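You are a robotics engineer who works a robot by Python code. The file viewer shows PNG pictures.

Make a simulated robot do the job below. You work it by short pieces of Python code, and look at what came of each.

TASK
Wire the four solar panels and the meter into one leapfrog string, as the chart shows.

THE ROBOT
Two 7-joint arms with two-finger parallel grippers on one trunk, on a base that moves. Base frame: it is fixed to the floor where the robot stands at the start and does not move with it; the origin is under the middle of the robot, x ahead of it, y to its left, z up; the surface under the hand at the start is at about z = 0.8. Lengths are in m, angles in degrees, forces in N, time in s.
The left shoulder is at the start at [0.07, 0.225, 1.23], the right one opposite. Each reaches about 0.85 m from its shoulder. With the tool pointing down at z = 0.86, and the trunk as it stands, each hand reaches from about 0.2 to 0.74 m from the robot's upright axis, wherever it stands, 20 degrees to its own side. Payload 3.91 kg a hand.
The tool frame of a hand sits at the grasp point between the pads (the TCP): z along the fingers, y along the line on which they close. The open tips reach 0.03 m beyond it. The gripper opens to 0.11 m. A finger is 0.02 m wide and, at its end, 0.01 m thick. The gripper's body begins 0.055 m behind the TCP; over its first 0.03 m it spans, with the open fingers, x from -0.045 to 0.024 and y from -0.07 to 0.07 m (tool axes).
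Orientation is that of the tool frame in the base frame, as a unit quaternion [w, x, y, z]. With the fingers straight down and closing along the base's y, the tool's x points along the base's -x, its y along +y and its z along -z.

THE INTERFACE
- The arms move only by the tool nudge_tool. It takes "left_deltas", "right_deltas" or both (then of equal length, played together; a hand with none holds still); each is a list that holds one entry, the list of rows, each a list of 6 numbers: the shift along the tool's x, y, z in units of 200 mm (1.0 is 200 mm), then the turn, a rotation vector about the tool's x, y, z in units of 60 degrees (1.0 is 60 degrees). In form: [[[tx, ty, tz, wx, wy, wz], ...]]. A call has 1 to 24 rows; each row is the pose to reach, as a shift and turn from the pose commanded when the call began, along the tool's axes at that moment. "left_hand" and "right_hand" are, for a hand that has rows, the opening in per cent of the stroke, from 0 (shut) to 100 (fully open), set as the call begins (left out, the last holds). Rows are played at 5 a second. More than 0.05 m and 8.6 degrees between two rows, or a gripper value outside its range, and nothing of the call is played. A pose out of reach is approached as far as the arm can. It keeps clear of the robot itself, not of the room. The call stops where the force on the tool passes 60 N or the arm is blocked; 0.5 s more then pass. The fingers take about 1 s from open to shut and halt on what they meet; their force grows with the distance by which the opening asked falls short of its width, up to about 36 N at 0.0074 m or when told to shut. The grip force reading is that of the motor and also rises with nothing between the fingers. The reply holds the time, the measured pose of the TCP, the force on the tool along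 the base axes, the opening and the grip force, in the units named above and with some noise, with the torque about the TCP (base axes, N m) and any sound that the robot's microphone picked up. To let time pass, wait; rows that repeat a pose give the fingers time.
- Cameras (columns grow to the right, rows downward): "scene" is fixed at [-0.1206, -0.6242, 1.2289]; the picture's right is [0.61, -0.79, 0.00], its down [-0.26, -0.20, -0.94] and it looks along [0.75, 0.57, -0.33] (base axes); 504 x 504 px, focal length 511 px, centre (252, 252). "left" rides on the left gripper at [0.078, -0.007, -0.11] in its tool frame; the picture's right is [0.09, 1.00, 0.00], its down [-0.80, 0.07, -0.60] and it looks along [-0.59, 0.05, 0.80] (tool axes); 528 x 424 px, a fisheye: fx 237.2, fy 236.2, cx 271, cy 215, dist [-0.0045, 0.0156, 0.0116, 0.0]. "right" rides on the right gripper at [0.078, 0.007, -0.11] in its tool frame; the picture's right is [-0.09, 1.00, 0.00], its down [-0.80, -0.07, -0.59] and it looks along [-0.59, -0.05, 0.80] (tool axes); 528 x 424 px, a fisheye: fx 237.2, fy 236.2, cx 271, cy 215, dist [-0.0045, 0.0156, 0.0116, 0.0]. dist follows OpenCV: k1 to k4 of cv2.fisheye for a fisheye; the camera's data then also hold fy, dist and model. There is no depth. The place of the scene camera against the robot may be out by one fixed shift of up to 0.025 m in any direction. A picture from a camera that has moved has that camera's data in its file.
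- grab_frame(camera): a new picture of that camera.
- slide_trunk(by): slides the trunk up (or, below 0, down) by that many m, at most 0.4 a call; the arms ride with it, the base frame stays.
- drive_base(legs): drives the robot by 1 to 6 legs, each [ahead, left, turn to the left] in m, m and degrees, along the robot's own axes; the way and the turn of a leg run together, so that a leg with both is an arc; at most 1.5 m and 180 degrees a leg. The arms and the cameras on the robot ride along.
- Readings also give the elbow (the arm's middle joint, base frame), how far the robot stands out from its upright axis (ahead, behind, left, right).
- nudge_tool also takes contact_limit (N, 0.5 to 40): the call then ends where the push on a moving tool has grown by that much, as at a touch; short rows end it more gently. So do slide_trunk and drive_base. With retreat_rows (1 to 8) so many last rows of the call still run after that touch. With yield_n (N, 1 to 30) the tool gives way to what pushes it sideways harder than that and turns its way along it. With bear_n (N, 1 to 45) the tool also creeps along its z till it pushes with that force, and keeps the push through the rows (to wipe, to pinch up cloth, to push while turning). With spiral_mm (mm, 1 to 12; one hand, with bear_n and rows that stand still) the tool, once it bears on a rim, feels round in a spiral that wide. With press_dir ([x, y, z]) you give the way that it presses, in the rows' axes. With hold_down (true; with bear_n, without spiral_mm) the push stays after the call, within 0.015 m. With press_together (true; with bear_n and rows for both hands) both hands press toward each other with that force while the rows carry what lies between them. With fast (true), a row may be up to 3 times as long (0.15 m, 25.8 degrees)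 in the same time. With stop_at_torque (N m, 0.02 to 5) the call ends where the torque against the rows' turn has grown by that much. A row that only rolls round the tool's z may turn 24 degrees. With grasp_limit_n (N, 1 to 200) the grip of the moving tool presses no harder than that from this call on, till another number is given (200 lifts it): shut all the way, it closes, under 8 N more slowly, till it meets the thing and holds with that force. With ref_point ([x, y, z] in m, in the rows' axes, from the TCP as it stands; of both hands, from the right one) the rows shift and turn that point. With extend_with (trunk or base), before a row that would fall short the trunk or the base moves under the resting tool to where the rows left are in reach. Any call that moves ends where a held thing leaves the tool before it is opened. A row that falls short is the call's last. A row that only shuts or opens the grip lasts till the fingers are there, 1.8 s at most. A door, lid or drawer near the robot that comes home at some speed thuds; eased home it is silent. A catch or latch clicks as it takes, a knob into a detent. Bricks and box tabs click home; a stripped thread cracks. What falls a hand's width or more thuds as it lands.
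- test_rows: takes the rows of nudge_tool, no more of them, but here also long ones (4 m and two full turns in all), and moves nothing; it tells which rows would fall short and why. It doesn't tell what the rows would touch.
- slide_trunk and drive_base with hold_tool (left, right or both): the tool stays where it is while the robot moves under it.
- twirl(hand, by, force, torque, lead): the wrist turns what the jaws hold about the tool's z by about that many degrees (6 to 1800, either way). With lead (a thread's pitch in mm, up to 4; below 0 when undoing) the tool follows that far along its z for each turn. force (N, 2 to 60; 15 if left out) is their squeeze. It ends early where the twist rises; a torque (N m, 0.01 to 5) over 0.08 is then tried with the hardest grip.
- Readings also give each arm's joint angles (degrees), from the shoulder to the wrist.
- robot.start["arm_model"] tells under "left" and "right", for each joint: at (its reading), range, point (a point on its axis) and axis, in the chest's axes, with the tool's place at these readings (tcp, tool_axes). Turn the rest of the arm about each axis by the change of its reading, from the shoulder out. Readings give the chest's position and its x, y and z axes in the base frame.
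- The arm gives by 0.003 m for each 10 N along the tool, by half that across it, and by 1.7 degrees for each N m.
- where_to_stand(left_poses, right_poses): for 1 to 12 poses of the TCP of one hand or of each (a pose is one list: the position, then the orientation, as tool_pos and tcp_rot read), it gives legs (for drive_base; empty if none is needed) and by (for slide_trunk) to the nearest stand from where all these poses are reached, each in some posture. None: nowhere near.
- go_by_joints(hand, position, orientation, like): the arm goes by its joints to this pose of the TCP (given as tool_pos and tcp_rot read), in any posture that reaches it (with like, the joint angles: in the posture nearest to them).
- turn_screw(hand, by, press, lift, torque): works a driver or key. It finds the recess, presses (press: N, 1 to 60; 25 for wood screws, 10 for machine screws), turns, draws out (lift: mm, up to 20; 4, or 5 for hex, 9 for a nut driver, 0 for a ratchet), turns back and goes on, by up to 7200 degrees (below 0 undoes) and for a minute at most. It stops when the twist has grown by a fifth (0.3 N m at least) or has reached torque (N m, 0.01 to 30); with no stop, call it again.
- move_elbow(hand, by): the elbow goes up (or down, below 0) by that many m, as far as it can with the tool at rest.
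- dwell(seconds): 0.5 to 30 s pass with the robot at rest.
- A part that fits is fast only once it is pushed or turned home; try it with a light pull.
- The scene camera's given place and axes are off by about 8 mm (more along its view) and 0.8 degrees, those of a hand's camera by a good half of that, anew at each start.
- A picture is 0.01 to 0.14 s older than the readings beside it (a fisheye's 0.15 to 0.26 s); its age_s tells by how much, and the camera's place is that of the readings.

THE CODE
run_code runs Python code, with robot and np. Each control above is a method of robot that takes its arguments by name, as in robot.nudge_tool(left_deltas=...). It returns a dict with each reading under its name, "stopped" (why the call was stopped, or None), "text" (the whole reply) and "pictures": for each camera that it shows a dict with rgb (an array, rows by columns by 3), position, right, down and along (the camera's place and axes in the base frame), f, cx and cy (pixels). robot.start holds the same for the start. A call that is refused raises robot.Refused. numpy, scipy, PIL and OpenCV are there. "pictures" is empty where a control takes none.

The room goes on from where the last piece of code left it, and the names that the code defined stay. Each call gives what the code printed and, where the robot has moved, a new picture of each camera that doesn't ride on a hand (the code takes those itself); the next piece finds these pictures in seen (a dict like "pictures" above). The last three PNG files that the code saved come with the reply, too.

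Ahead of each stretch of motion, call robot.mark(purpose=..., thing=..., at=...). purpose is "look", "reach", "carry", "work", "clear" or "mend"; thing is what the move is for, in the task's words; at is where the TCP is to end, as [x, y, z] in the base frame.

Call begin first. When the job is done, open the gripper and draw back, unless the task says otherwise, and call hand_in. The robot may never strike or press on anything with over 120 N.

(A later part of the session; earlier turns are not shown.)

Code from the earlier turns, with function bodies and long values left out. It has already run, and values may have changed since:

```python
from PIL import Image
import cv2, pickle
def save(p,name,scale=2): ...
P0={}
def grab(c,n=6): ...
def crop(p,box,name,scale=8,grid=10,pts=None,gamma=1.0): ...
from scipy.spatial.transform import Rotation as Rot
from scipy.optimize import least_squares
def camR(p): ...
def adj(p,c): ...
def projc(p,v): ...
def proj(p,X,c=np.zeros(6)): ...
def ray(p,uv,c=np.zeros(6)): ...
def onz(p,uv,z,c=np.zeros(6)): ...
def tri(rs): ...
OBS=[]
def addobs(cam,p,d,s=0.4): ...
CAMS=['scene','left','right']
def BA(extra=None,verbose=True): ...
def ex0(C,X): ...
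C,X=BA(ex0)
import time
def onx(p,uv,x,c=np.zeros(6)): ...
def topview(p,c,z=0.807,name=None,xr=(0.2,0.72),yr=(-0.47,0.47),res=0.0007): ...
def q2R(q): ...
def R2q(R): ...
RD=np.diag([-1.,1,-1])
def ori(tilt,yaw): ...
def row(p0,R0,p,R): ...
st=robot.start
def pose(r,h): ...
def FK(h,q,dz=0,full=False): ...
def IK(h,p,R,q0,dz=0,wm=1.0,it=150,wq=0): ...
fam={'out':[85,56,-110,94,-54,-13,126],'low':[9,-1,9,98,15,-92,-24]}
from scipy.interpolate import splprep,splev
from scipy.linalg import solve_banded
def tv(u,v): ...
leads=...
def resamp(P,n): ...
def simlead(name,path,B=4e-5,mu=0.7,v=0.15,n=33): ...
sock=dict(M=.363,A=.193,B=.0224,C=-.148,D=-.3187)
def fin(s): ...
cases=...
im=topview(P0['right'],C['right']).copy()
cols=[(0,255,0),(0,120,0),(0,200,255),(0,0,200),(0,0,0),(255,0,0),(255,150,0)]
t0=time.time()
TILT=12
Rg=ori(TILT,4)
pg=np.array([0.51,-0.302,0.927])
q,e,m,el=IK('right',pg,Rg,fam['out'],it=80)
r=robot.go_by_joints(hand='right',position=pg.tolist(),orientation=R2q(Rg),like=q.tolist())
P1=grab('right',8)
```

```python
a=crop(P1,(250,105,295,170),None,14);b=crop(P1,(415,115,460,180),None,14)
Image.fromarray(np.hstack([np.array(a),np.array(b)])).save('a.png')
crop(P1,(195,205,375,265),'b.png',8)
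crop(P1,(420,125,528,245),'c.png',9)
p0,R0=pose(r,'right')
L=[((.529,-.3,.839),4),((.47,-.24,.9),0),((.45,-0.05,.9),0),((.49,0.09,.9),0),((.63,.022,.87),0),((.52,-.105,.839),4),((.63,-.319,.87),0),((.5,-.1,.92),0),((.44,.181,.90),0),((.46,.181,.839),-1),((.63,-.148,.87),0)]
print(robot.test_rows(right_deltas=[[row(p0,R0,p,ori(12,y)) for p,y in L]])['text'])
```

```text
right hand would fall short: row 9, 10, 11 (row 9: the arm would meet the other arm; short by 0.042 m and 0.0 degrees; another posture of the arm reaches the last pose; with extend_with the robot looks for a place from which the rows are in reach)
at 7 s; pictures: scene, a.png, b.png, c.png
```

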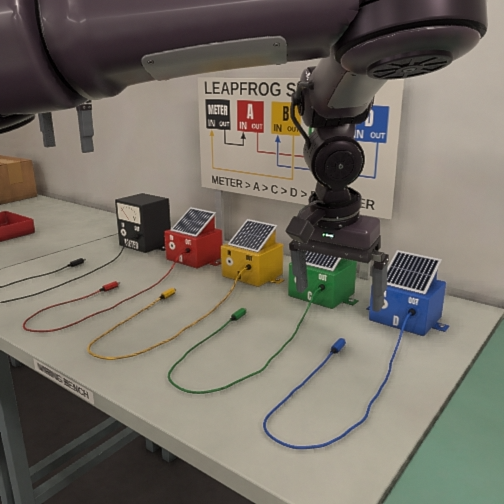

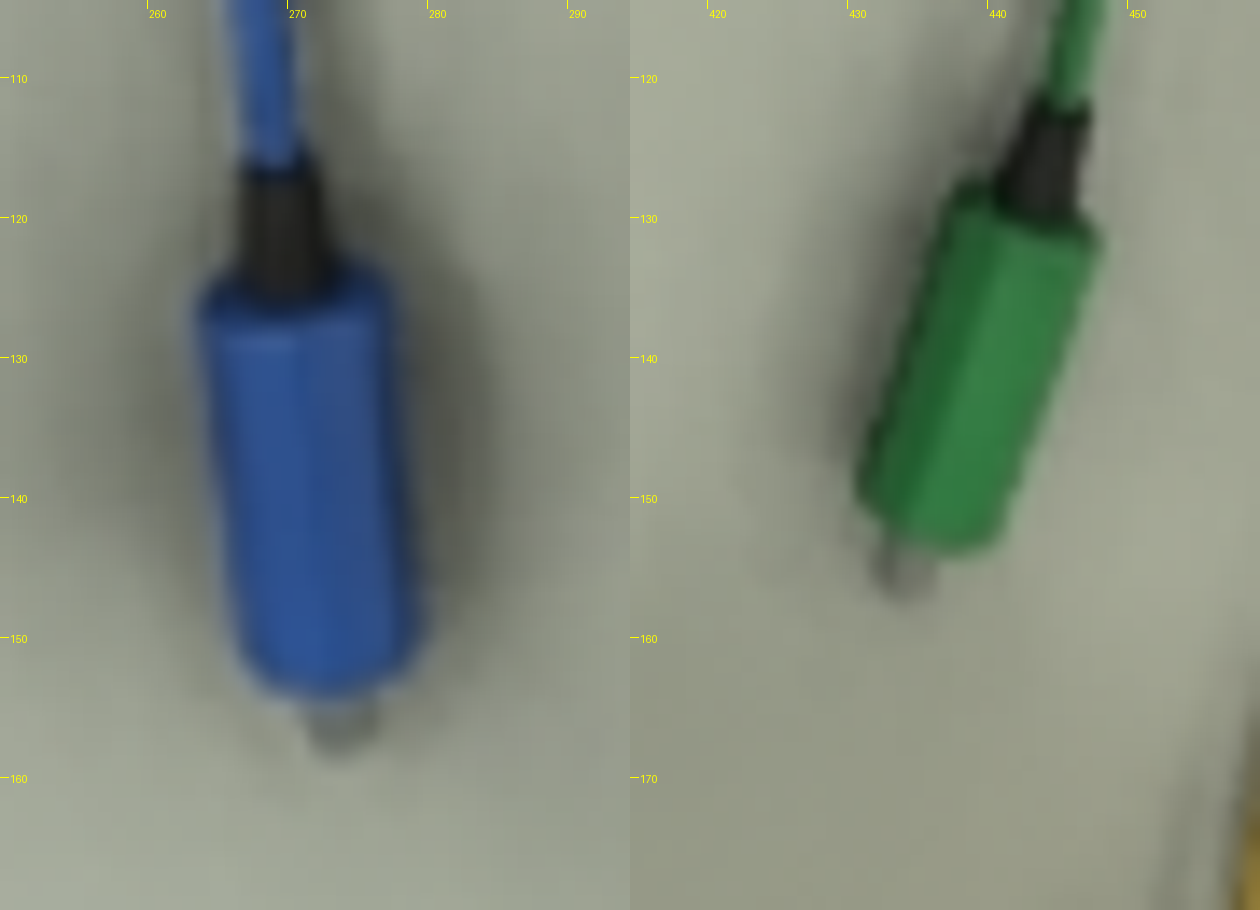

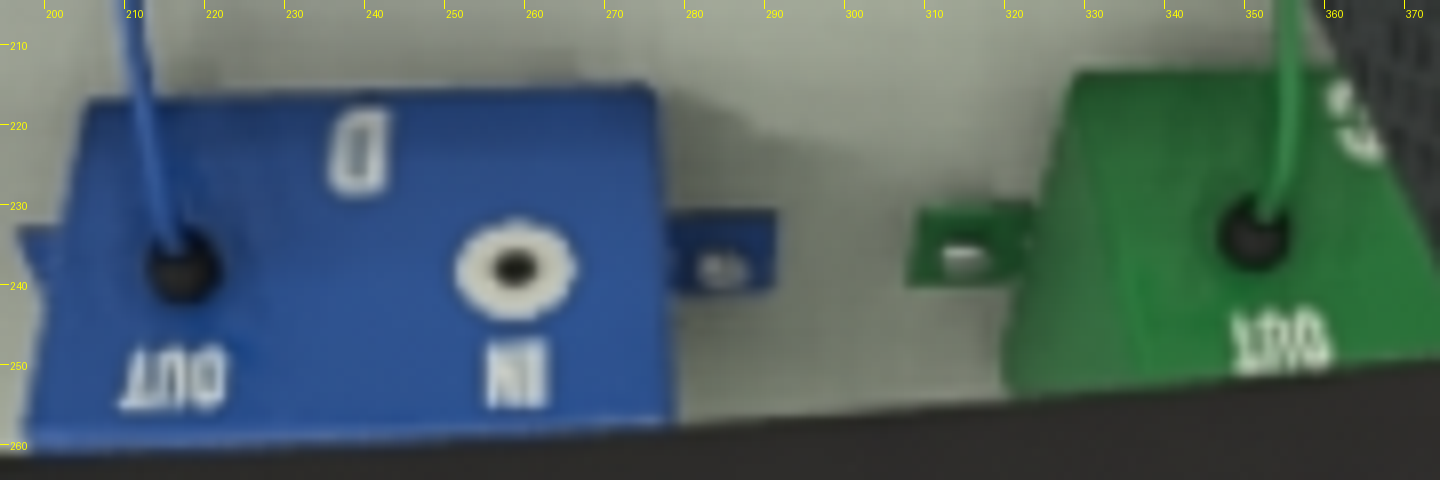

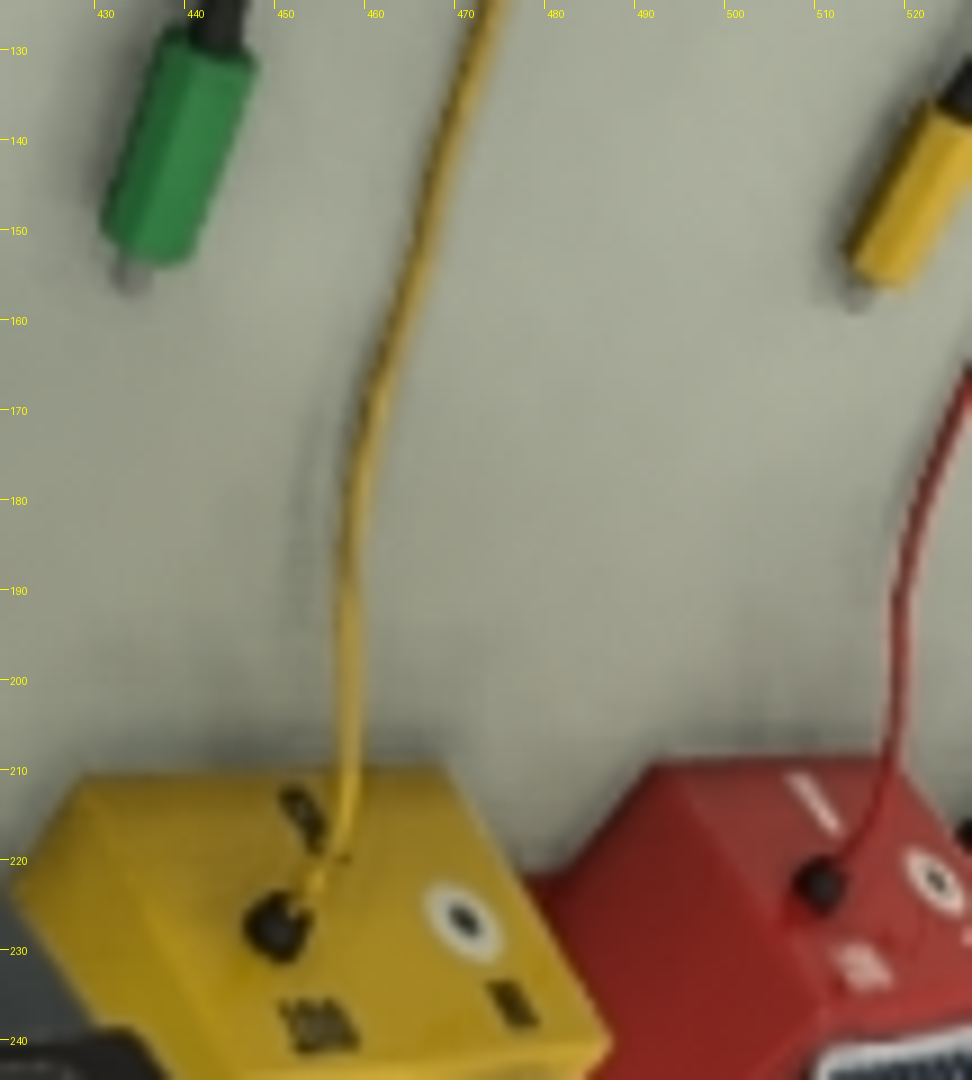

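```python
addobs('right',P1,dict(Di=(258.9,238.1),Bi=(471.05,226.8),Ai=(523.4,222.4)),0.35)
addobs('right',P1,dict(Do=(217.4,237.6),Co=(351.4,233.6),Bo=(450.4,227.5),Ao=(510.6,222.8),blue=(271.9,138.3),green=(439.5,140.6)),0.6)
def ex1(C,X):
    z=np.array([X[n][2] for n in ['black','red','yellow','green','blue']])
    zs=np.array([X[n+'i'][2] for n in 'MABCD'])
    return [(z-z.mean())/.0005,(zs-zs.mean())/.0005]
C,X=BA(ex1)
zp=X['blue'][2]
for nm,a,b in [('blue',(269.3,116),(273.6,157.3)),('green',(445.3,122),(433.7,155.7))]:
    A=onz(P1,a,zp,C['right']);B=onz(P1,b,zp,C['right']);d=B-A
    print(nm,A,B,np.linalg.norm(d),np.degrees(np.arctan2(d[1],d[0])))
print([robot.grab_frame(camera='right')['pictures']['right']['position'] for i in range(4)])
print(robot.grab_frame(camera='right').keys())
```

```text
cost 8.361891391470795 124
scene [-0.0034  0.0057  0.0063 -0.004   0.0051  0.0042] [0.0041 0.005  0.0036 0.0045 0.0036 0.0028]
left [ 0.0005 -0.0009 -0.0013  0.0032 -0.0004  0.0039] [0.0023 0.0024 0.0021 0.0042 0.0029 0.0026]
right [-0.001   0.0007  0.003   0.0023 -0.0043  0.0029] [0.0023 0.0024 0.0022 0.0021 0.0016 0.0024]
Ai [0.6504 0.1918 0.8435] [0.0023 0.0024 0.0024] [[-0.0, -0.0], [-0.0, -0.1], [0.1, 0.2]]
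Ao [0.6479 0.1401 0.8438] [0.0023 0.0023 0.0025] [[0.0, 0.1], [0.0, -0.0], [-0.0, -0.0], [0.1, 0.2]]
Bi [0.6498 0.0219 0.8436] [0.0023 0.0024 0.0024] [[0.1, 0.2], [0.0, 0.2], [0.1, -0.0]]
Bo [ 0.6477 -0.0301  0.8439] [0.0025 0.0025 0.0025] [[-0.1, 0.0], [-0.0, -0.1], [-0.1, 0.2]]
Ci [ 0.65   -0.1478  0.8437] [0.0023 0.0023 0.0024] [[0.2, -0.0], [0.0, -0.3], [0.2, 0.1]]
Co [ 0.6473 -0.2002  0.8439] [0.0024 0.0023 0.0024] [[-0.1, 0.0], [-0.0, 0.1], [-0.0, 0.1], [-0.1, -0.2]]
Di [ 0.6502 -0.3178  0.8437] [0.0025 0.0023 0.0024] [[0.3, -0.2], [0.0, -0.3], [0.2, 0.3], [0.0, -0.2]]
Do [ 0.6469 -0.37    0.8442] [0.0026 0.0023 0.0025] [[-0.1, 0.0], [0.0, 0.1], [-0.0, 0.2], [-0.2, -0.2]]
Mi [0.6507 0.3615 0.8437] [0.0026 0.0026 0.0024] [[0.0, -0.0], [0.0, 0.0], [-0.1, -0.0]]
black [0.5055 0.3508 0.8115] [0.0025 0.0025 0.0025] [[-0.1, 0.0], [0.1, -0.0], [-0.3, 0.1]]
blue [ 0.5307 -0.299   0.8114] [0.0024 0.0023 0.0024] [[-0.1, 0.1], [-0.1, 0.1], [-0.2, -0.2], [0.1, 0.4]]
green [ 0.5227 -0.1047  0.8114] [0.0023 0.0023 0.0024] [[-0.1, 0.1], [-0.2, -0.0], [0.1, -0.2], [-0.2, 0.4]]
red [0.4647 0.1804 0.8114] [0.0024 0.0023 0.0025] [[0.0, -0.2], [0.0, 0.1], [-0.1, -0.2]]
yellow [0.5101 0.0614 0.8114] [0.0023 0.0022 0.0024] [[0.2, -0.1], [-0.0, 0.2], [0.1, -0.5]]
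blue [ 0.5057 -0.3012  0.8114] [ 0.5535 -0.2978  0.8114] 0.04788748101583661 4.099226513148016
green [ 0.4974 -0.1075  0.8114] [ 0.5439 -0.1036  0.8114] 0.046699360650172335 4.740110353061209
[array([ 0.41 , -0.301,  1.019]), array([ 0.41 , -0.301,  1.019]), array([ 0.41 , -0.301,  1.019]), array([ 0.41 , -0.301,  1.019])]
dict_keys(['stopped', 'text', 'taken', 'pictures'])
at 7 s; pictures: none, as the robot has not moved
```

```python
from scipy.interpolate import CubicSpline,PchipInterpolator
CMD={'right':(pg.copy(),Rg.copy()),'left':(np.array([0.45,0.242,1.108]),RD.copy())}
LAST=r
def path_rows(h,wps,R1=None,speed=0.16,nmin=3,ease=True):
    p0,R0=CMD[h]; R1=R0 if R1 is None else R1
    W=np.vstack([p0,np.array(wps,float).reshape(-1,3)])
    s=np.r_[0,np.cumsum(np.linalg.norm(np.diff(W,axis=0),axis=1)+1e-6)]
    Q=PchipInterpolator(s,W)(np.linspace(0,s[-1],400)) if len(W)>2 else np.linspace(W[0],W[1],400)
    a=np.r_[0,np.cumsum(np.linalg.norm(np.diff(Q,axis=0),axis=1)+1e-9)]
    rv=Rot.from_matrix(R0.T@R1).as_rotvec()
    n=int(min(24,max(nmin,np.ceil(a[-1]/speed*5),np.ceil(np.degrees(np.linalg.norm(rv))/5))))
    u=np.arange(1,n+1)/n
    if ease: u=0.45*u+0.55*(u*u*(3-2*u))
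    ps=[np.array([np.interp(t*a[-1],a,Q[:,i]) for i in range(3)]) for t in u]
    return [row(p0,R0,p,R0@Rot.from_rotvec(rv*t).as_matrix()) for p,t in zip(ps,u)],W[-1],R1
def brief(r,h):
    print('t',r['t'],'stop',r['stopped'],'pos',r[h+'_tool_pos'],'F',r[h+'_contact_force'],'T',r[h+'_torque'],'gap',r[h+'_finger_gap'],'gf',r[h+'_gripper_force'])
    known=('t:','left_','right_','trunk','robot x','stands','chest')
    for l in r['text'].split('\n'):
        if not l.startswith(known) or 'mean' in l: print('   |',l)
def move(h,wps,R1=None,speed=0.16,hand=None,nmin=3,hold=0,ease=True,**kw):
    global LAST
    rows,p1,R1=path_rows(h,wps,R1,speed,nmin,ease); rows=rows+[rows[-1]]*hold
    a={h+'_deltas':[rows]}
    if hand is not None: a[h+'_hand']=hand
    r=robot.nudge_tool(**a,**kw); LAST=r
    CMD[h]=(p1,R1) if (r['stopped'] is None and 'bear_n' not in kw and 'yield_n' not in kw) else (np.array(r[h+'_tool_pos']),R1)
    brief(r,h); print('   cmd',p1,'err',np.array(r[h+'_tool_pos'])-p1, np.degrees(Rot.from_matrix(q2R(r[h+'_tcp_rot'])@R1.T).as_rotvec()).round(2))
    return r
GP=np.array([0,0,0.025])
pc=X['blue']-0.002*np.array([1,0.07,0])
pgr=pc-Rg@GP; print(pgr)
robot.mark(purpose='reach',thing='blue plug of panel D',at=pgr.tolist())
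r=move('right',[pgr-Rg[:,2]*0.022],hand=30,speed=0.06)
P2=grab('right',8); S2=grab('scene',8)
crop(P2,(210,115,330,275),'a.png',7); crop(S2,(300,280,400,380),'b.png',9)
```

```text
[ 0.5236 -0.2995  0.8358]
t 8.7 stop None pos [0.5192, -0.301, 0.8579] F [0.0, -0.4, -0.4] T [0.03, -0.01, 0.01] gap 0.0325 gf 0.2
   | right joints allow a turn about the tool's z of: [50.0, -300.0]
   cmd [ 0.519  -0.2999  0.8573] err [ 0.0002 -0.0011  0.0006] [-0.09  0.28  0.03]
at 9 s; pictures: scene, a.png, b.png
```

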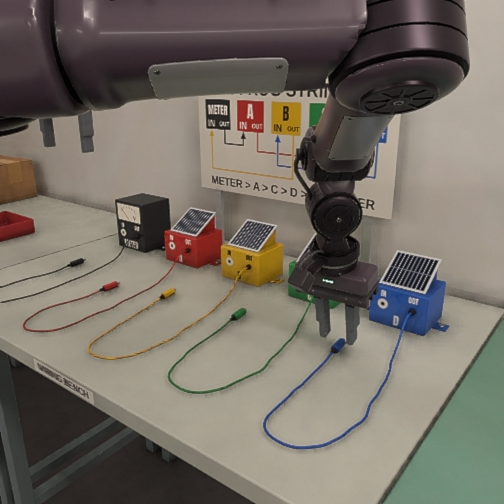

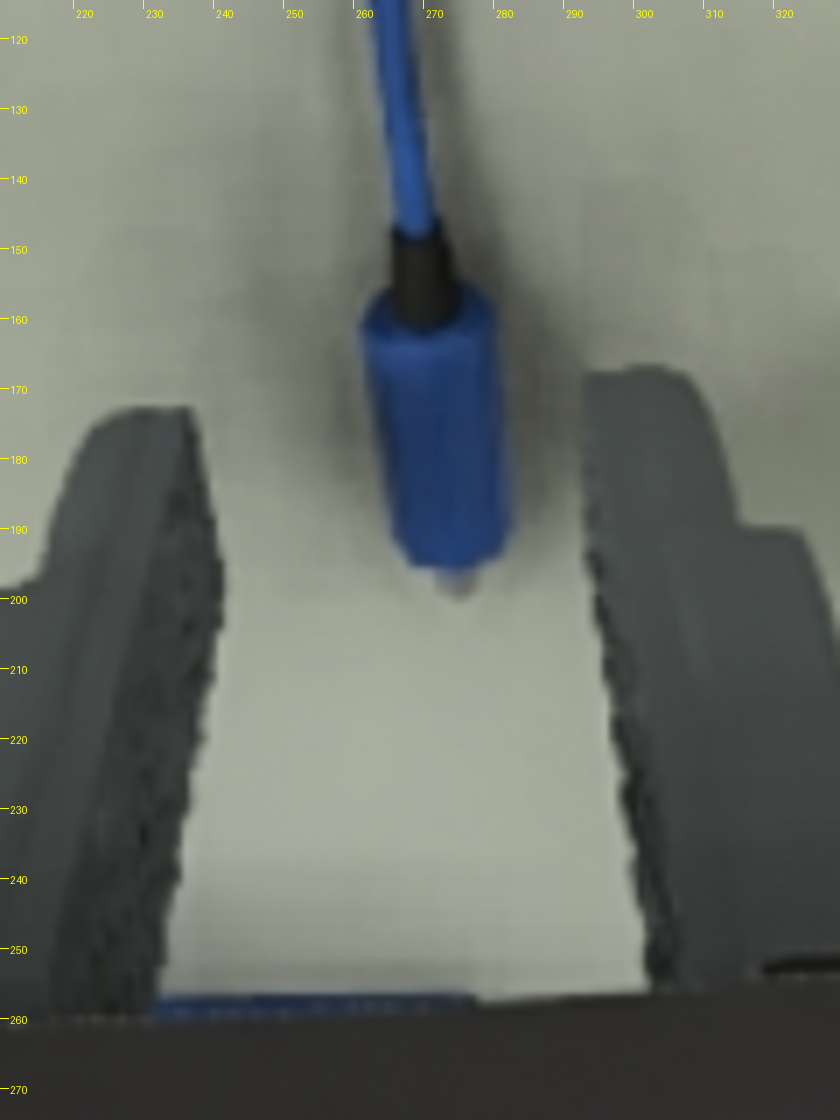

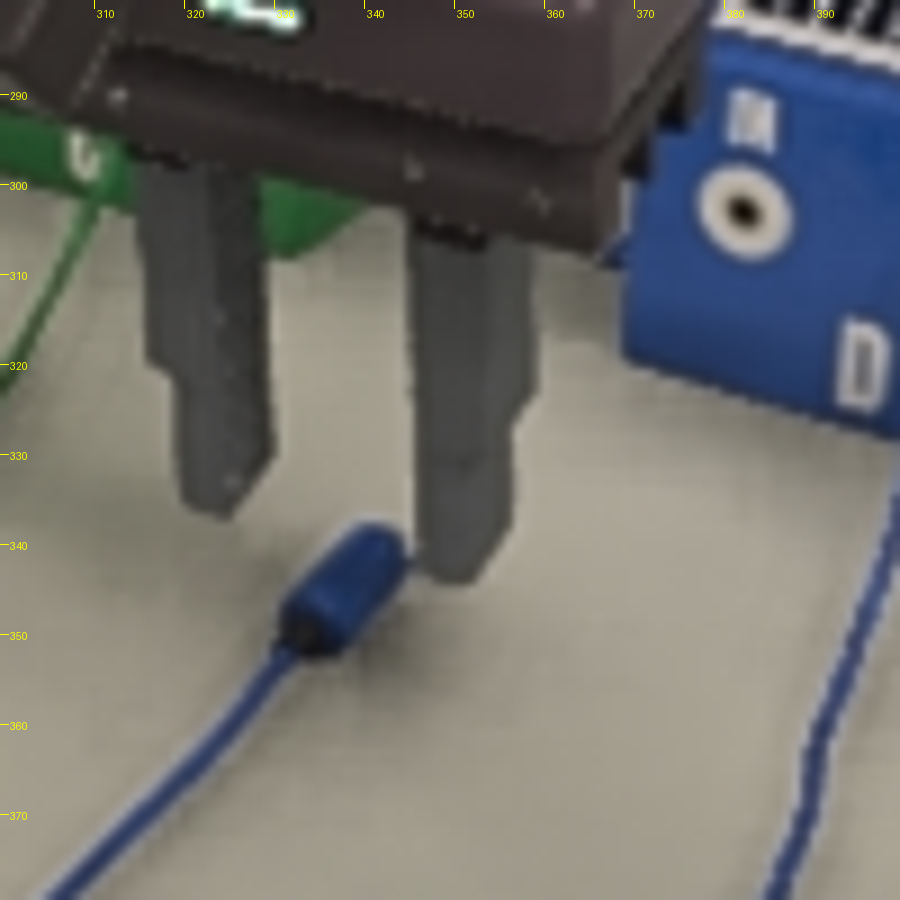

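```python
def tagpose(p,r,h): p['tool']=pose(r,h); return p
tagpose(P0['right'],st,'right');tagpose(P0['left'],st,'left');tagpose(P2,r,'right')
FOBS=[] # cam, picture, tool pose, sx, sy, gap, uv, sigma
def fo(cam,p,T,gap,L,s=0.6):
    for sx,sy,uv in L: FOBS.append((cam,p,T,sx,sy,gap,np.array(uv),s))
fo('right',P0['right'],P0['right']['tool'],.1099,[(1,-1,(180.7,179.2)),(1,1,(353.3,164.8)),(-1,1,(350.7,190.5)),(-1,-1,(188.2,204.5))])
fo('left',P0['left'],P0['left']['tool'],.1098,[(1,-1,(182.2,165.0)),(1,1,(348.8,177.2)),(-1,1,(342.3,201)),(-1,-1,(185.0,189.5))])
fo('right',P2,P2['tool'],.0325,[(1,-1,(237.0,172.6)),(1,1,(293.0,167.6))])
fo('scene',S2,P2['tool'],.0325,[(1,1,(324.6,337.3)),(-1,1,(330.2,329.7)),(1,-1,(345.9,343.5))])
addobs('right',P2,dict(blue=(271.8,175.6)),0.7)
def BA(verbose=True,show=None):
    names=sorted({o[2] for o in OBS})
    X0=np.array([X[n] if n in X else tri([ray(o[1],o[3]) for o in OBS if o[2]==n]) for n in names])
    views=[]
    for o in OBS:
        if o[0]!='scene' and not any(o[1] is v for v in views): views.append(o[1])
    vi={id(v):i for i,v in enumerate(views)}
    sig={'scene':[.015]*3+[.009]*3,'left':[.003,.003,.005]+[.005]*3,'right':[.003,.003,.005]+[.005]*3}
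    nX=3*len(names)
    def un(x): return {c:x[6*i:6*i+6] for i,c in enumerate(CAMS)},dict(zip(names,x[21:21+nX].reshape(-1,3))),x[18:21],x[21+nX:].reshape(-1,6)
    def res(x):
        C,X,F,V=un(x)
        a=[(proj(p,X[n],C[c]+(V[vi[id(p)]] if c!='scene' else 0))-uv) for c,p,n,uv,s in OBS]
        b=[(proj(p,T[0]+T[1]@np.array([sx*(.01+F[0]),sy*(g/2+F[1]),.03+F[2]]),C[c])-uv) for c,p,T,sx,sy,g,uv,s in FOBS]
        return a,b
    def f(x):
        C,X,F,V=un(x); a,b=res(x)
        r=[C[c]/sig[c] for c in CAMS]+[F/[.0007,.002,.001],(V/([.0005]*3+[.0015]*3)).ravel()]
        r+=[e/o[4] for e,o in zip(a,OBS)]+[e/o[7] for e,o in zip(b,FOBS)]+ex1(C,X)
        return np.concatenate(r)
    s=least_squares(f,np.r_[np.concatenate([C[c] for c in CAMS]),np.zeros(3),X0.ravel(),np.zeros(6*len(views))],x_scale=0.01,max_nfev=12)
    C_,X_,F,V=un(s.x); Cs,Xs,Fs,_=un(np.sqrt(np.diag(np.linalg.inv(s.jac.T@s.jac)))); a,b=res(s.x)
    for v,d in zip(views,V): v['dv']=d
    if verbose:
        print('cost',s.cost,len(s.fun),'F',F,Fs)
        for c in CAMS: print(c,C_[c],Cs[c])
        for n in (show or names): print(n,X_[n],Xs[n],[np.round(e,1).tolist() for e,o in zip(a,OBS) if o[2]==n])
        if not show: print([np.round(e,1).tolist() for e in b])
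    return C_,X_
C,X=BA()
zp=X['blue'][2]; c=C['right']+P2['dv']
A=onz(P2,(269,147),zp,c);B=onz(P2,(274.9,198),zp,c);d=B-A
print(A,B,np.linalg.norm(d),np.degrees(np.arctan2(d[1],d[0])))
```

```text
cost 30.676523637515885 179 F [ 0.0001  0.0014 -0.0001] [0.0002 0.0003 0.0009]
scene [-0.0014  0.0069  0.0128 -0.0038  0.0043  0.0044] [0.0032 0.0041 0.0026 0.0043 0.0033 0.0028]
left [0.0018 0.0021 0.0026 0.0027 0.002  0.0045] [0.0005 0.0008 0.0012 0.0034 0.0023 0.0019]
right [ 0.0028 -0.      0.0089 -0.0023 -0.0048  0.0039] [0.0004 0.0007 0.0012 0.0025 0.0019 0.0018]
Ai [0.6561 0.1946 0.8403] [0.0013 0.001  0.0014] [[0.1, -0.1], [0.0, -0.1], [0.1, 0.1]]
Ao [0.6533 0.1428 0.8407] [0.0013 0.0009 0.0015] [[0.1, 0.0], [0.1, -0.1], [-0.0, 0.1], [0.2, 0.1]]
Bi [0.6553 0.0246 0.8404] [0.0013 0.0011 0.0014] [[0.1, 0.1], [0.0, 0.3], [0.1, -0.1]]
Bo [ 0.6531 -0.0274  0.8407] [0.0017 0.0012 0.0016] [[-0.1, 0.0], [-0.0, -0.0], [-0.1, 0.1]]
Ci [ 0.6551 -0.1453  0.8405] [0.0012 0.0008 0.0013] [[0.2, -0.0], [0.1, -0.3], [0.1, 0.1]]
Co [ 0.6523 -0.1976  0.8407] [0.0012 0.0007 0.0014] [[-0.2, 0.0], [-0.0, 0.1], [-0.1, 0.1], [-0.2, -0.1]]
Di [ 0.6552 -0.3151  0.8404] [0.0013 0.0006 0.0013] [[0.2, -0.2], [0.1, -0.3], [0.3, 0.3], [-0.0, -0.1]]
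Do [ 0.652  -0.3675  0.8409] [0.0014 0.0008 0.0014] [[-0.2, 0.1], [0.0, 0.2], [0.0, 0.1], [-0.3, -0.1]]
Mi [0.6565 0.3649 0.8404] [0.0017 0.0013 0.0014] [[0.1, -0.1], [-0.0, -0.1], [0.1, 0.1]]
black [0.5108 0.3539 0.8081] [0.0014 0.0011 0.0013] [[-0.1, 0.1], [-0.1, 0.0], [-0.0, 0.1]]
blue [ 0.5354 -0.2966  0.8081] [0.001  0.0005 0.0012] [[-0.3, 0.3], [-0.1, -0.0], [-0.4, -0.3], [-0.4, 0.3], [0.6, 0.6]]
green [ 0.5278 -0.1022  0.8081] [0.001  0.0007 0.0012] [[-0.2, 0.1], [-0.1, 0.0], [-0.1, -0.1], [-0.1, 0.4]]
red [0.4697 0.183  0.8081] [0.0011 0.0008 0.0013] [[-0.0, -0.1], [-0.0, 0.1], [-0.0, -0.2]]
yellow [0.5151 0.0639 0.8082] [0.0011 0.0008 0.0013] [[0.1, -0.0], [0.0, 0.2], [0.0, -0.4]]
[[-0.7, -0.7], [-0.7, -1.3], [-0.5, -0.1], [-0.1, -1.1], [-0.0, -0.5], [0.3, -0.3], [-0.2, 0.3], [0.0, 0.7], [0.8, 1.2], [1.3, 1.4], [0.3, -0.3], [0.2, -0.1], [0.2, -0.3]]
[ 0.51   -0.2984  0.8081] [ 0.5579 -0.2949  0.8081] 0.04804893712316539 4.179392681017979
at 9 s; pictures: none, as the robot has not moved
```

```python
GP=np.array([0,0,0.0255])
pc=X['blue']-0.002*np.array([1,0.07,0]); pgr=pc-Rg@GP; print(pgr)
r=move('right',[pgr],speed=0.03,contact_limit=4)
if r['stopped'] is None:
    r=robot.nudge_tool(right_deltas=[[[0]*6]],right_hand=0); brief(r,'right')
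P3=grab('right',8); S3=grab('scene',8)
crop(P3,(220,125,320,265),'a.png',8,gamma=.8); crop(S3,(300,290,400,390),'b.png',9)
```

```text
[ 0.5281 -0.2971  0.833 ]
t 10.2 stop None pos [0.5285, -0.2965, 0.8328] F [0.0, -0.2, -0.1] T [0.02, 0.01, 0.0] gap 0.0325 gf 0.0
   | right joints allow a turn about the tool's z of: [50.0, -300.0]
   cmd [ 0.5281 -0.2971  0.833 ] err [ 0.0004  0.0006 -0.0002] [-0.09  0.28  0.03]
t 10.9 stop None pos [0.525, -0.2974, 0.8328] F [0.1, 1.0, 0.8] T [-0.03, 0.0, 0.02] gap 0.0121 gf 36.0
   | left_mean force: [-0.1, -0.06, -0.15]
   | right_mean force: [0.03, 0.06, 0.03]
   | right joints allow a turn about the tool's z of: [50.0, -300.0]
at 11 s; pictures: scene, a.png, b.png
```

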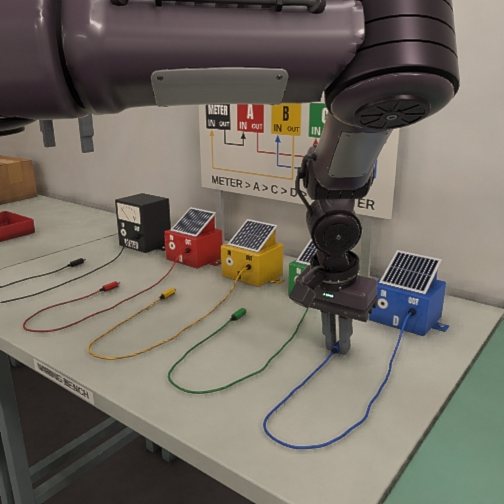

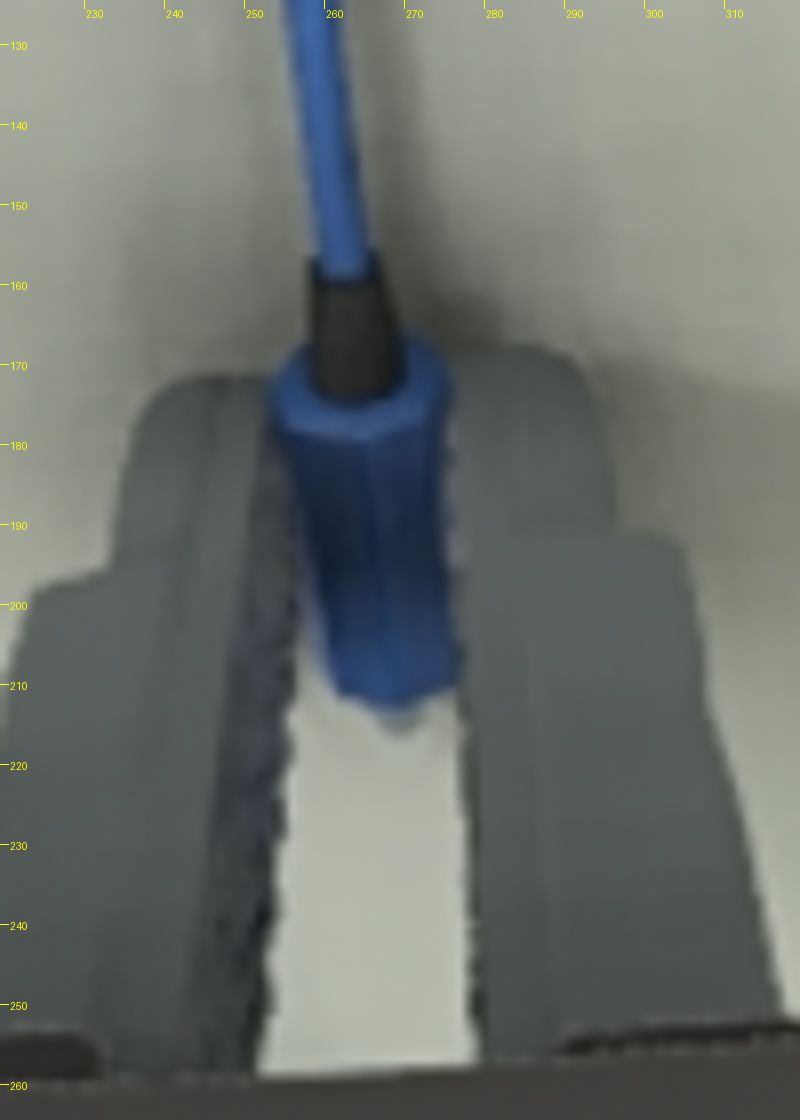

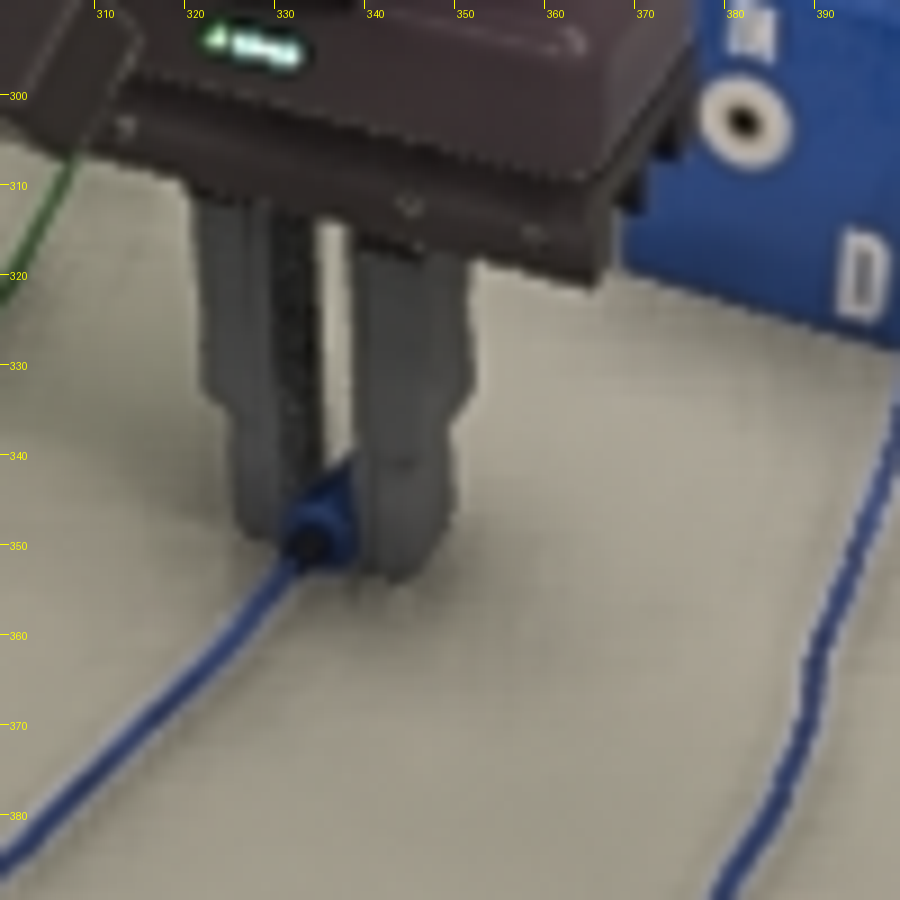

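```python
print(P3['position'],CMD['right'][0]+Rg@np.array([.078,.007,-.11]))
paths={'big':[(0.44,-0.24,0.06),(0.42,-0.05,0.07),(0.46,0.09,0.07),(0.53,0.07,0.06)],
'mid':[(0.47,-0.25,0.05),(0.44,-0.08,0.06),(0.46,0.06,0.06),(0.52,0.06,0.05)],
'small':[(0.47,-0.25,0.05),(0.45,-0.1,0.06),(0.47,0.02,0.06),(0.52,0.025,0.05)],
'wide':[(0.48,-0.25,0.05),(0.45,-0.08,0.06),(0.46,0.10,0.06),(0.52,0.08,0.05)]}
for k,pth in paths.items():
    out=[]
    for B,mu in [(4e-5,.7),(1e-5,.7),(4e-5,.3),(1e-4,.7),(2e-5,1.2)]:
        x,L=simlead('blue',pth+fin('B'),B=B,mu=mu)
        i=np.argmin(np.abs(x[:,1]+0.105)); out.append(round(x[i,0],3))
    print(k,out)
```

```text
[ 0.4261 -0.2959  0.9228] [ 0.4287 -0.297   0.9244]
big [np.float64(0.449), np.float64(0.46), np.float64(0.442), np.float64(0.436), np.float64(0.458)]
mid [np.float64(0.478), np.float64(0.481), np.float64(0.475), np.float64(0.475), np.float64(0.482)]
small [np.float64(0.509), np.float64(0.512), np.float64(0.49), np.float64(0.5), np.float64(0.514)]
wide [np.float64(0.454), np.float64(0.465), np.float64(0.446), np.float64(0.437), np.float64(0.461)]
at 11 s; pictures: none, as the robot has not moved
```

```python
R0g=ori(TILT,0)
pend=np.array([0.595,0.0246,0.8655])
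wps=[(0.522,-0.292,0.86),(0.495,-0.24,0.888),(0.465,-0.08,0.897),(0.478,0.075,0.897),(0.54,0.07,0.885),pend]
rows,_,_=path_rows('right',wps,R0g,0.15)
tr=robot.test_rows(right_deltas=[rows]); print(len(rows),tr['text'])
if 'short' not in tr['text'] or 'no row' in tr['text'].lower():
    robot.mark(purpose='carry',thing='blue plug of panel D to IN of panel B',at=pend.tolist())
    r=move('right',wps,R0g,speed=0.15)
    P4=grab('right',8); S4=grab('scene',8); save(P4,'a.png',2); crop(S4,(180,220,440,420),'b.png',5)
```

```text
19 every row is in reach
t 15.8 stop None pos [0.5939, 0.0246, 0.8652] F [-0.2, -0.6, 0.0] T [0.01, -0.02, 0.02] gap 0.0121 gf 36.0
   | right joints allow a turn about the tool's z of: [140.0, -350.0]
   cmd [0.595  0.0246 0.8655] err [-0.0011  0.     -0.0003] [ 0.09 -0.17  0.24]
at 16 s; pictures: scene, a.png, b.png
```

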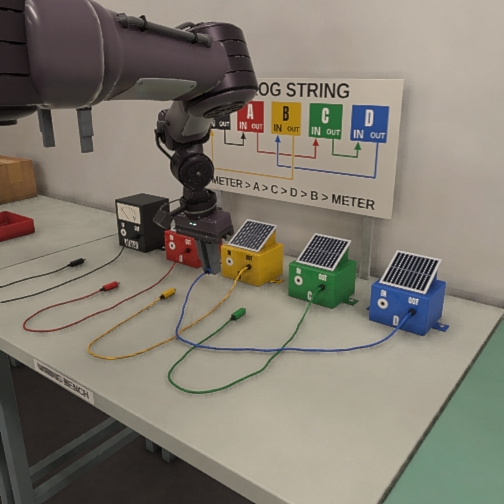

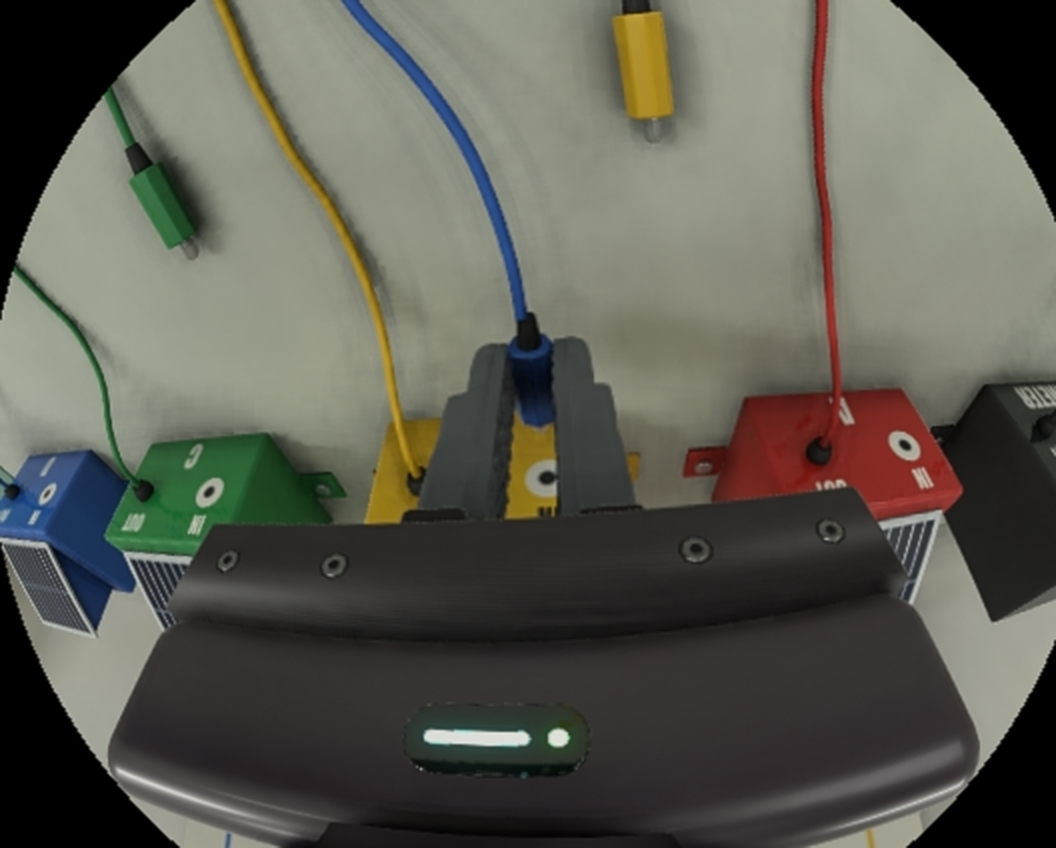

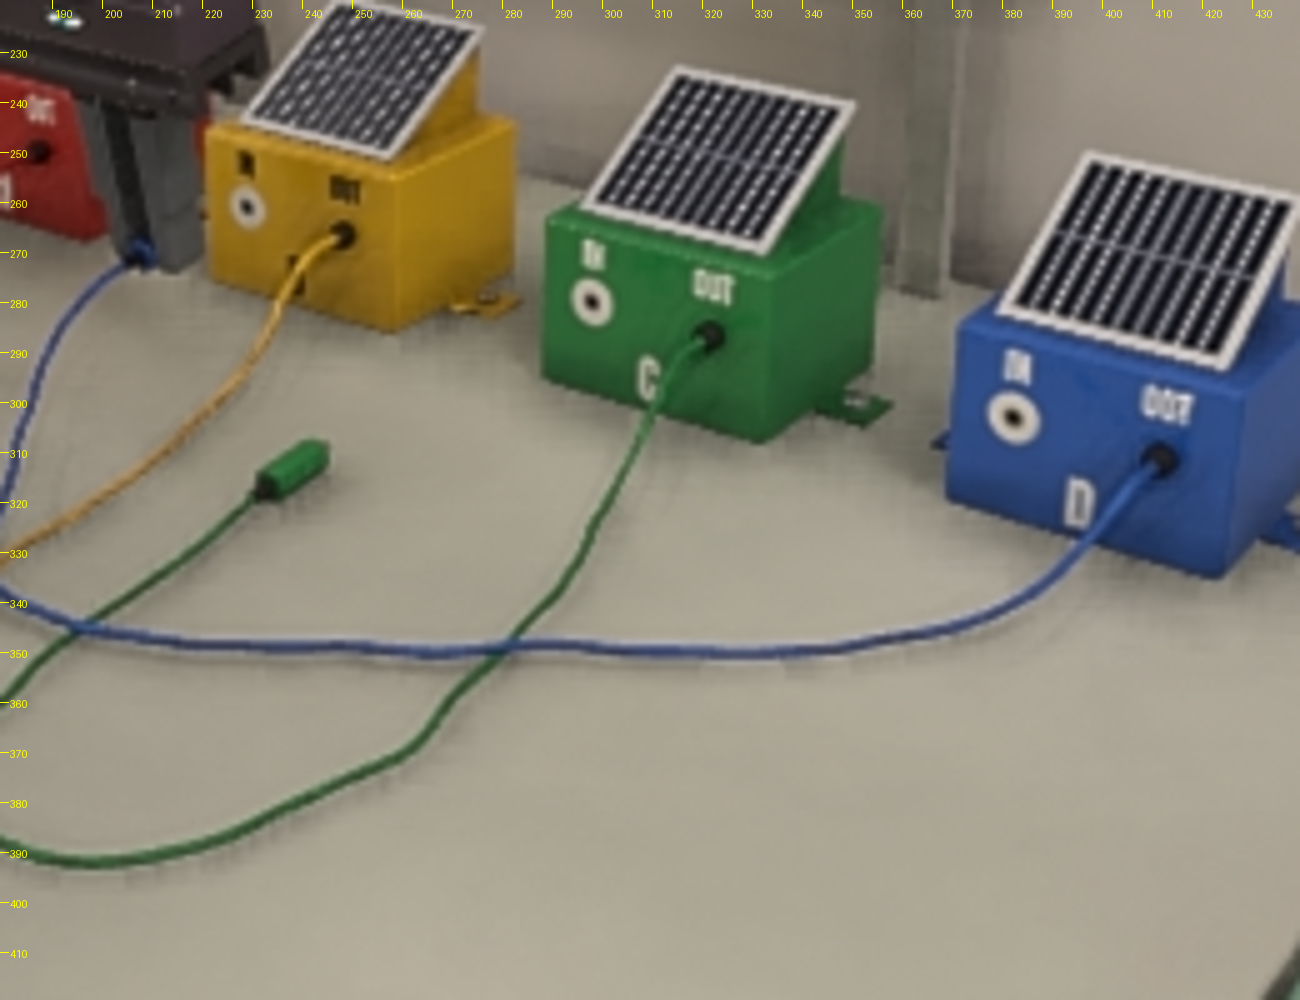

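```python
def darkc(p,uv,rad):
    # centroid of the dark hole inside the white ring
    g=p['rgb'].mean(2); uv=np.array(uv,float)
    yy,xx=np.mgrid[:g.shape[0],:g.shape[1]]
    for i in range(4):
        m=(xx-uv[0])**2+(yy-uv[1])**2<=rad**2
        lo,hi=g[m].min(),np.percentile(g[m],90)
        w=np.clip((lo+0.65*(hi-lo)-g)/(hi-lo),0,None)*m
        uv=np.array([(w*xx).sum(),(w*yy).sum()])/w.sum()
    return uv
c=C['right']; d={}
for n,rad in [('Ai',4.5),('Bi',5.2),('Ci',4),('Di',2.6)]:
    u=proj(P4,X[n],c); d[n]=darkc(P4,u,rad); print(n,u,d[n])
a=crop(P4,(240,145,300,265),None,9,pts=[d['Bi']],gamma=.8);b=crop(P3,(240,145,300,265),None,9,gamma=.8)
Image.fromarray(np.hstack([np.array(a),np.array(b)])).save('a.png')
a=crop(P4,(295,0,355,80),None,10);b=crop(P4,(55,60,115,140),None,10)
Image.fromarray(np.hstack([np.array(a),np.array(b)])).save('b.png')
a=crop(P4,(400,200,470,260),None,10,pts=[d['Ai']]);b=crop(P4,(0,210,120,270),None,10,pts=[d['Ci'],d['Di']])
Image.fromarray(np.hstack([np.array(a),np.array(b)])).save('c.png')
```

```text
Ai [451.0818 223.3173] [452.0437 222.1256]
Bi [272.7823 239.6718] [273.5678 238.4224]
Ci [104.5352 246.5974] [104.0933 245.5681]
Di [ 23.992  247.2141] [ 22.9255 246.3461]
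at 16 s; pictures: a.png, b.png, c.png
```

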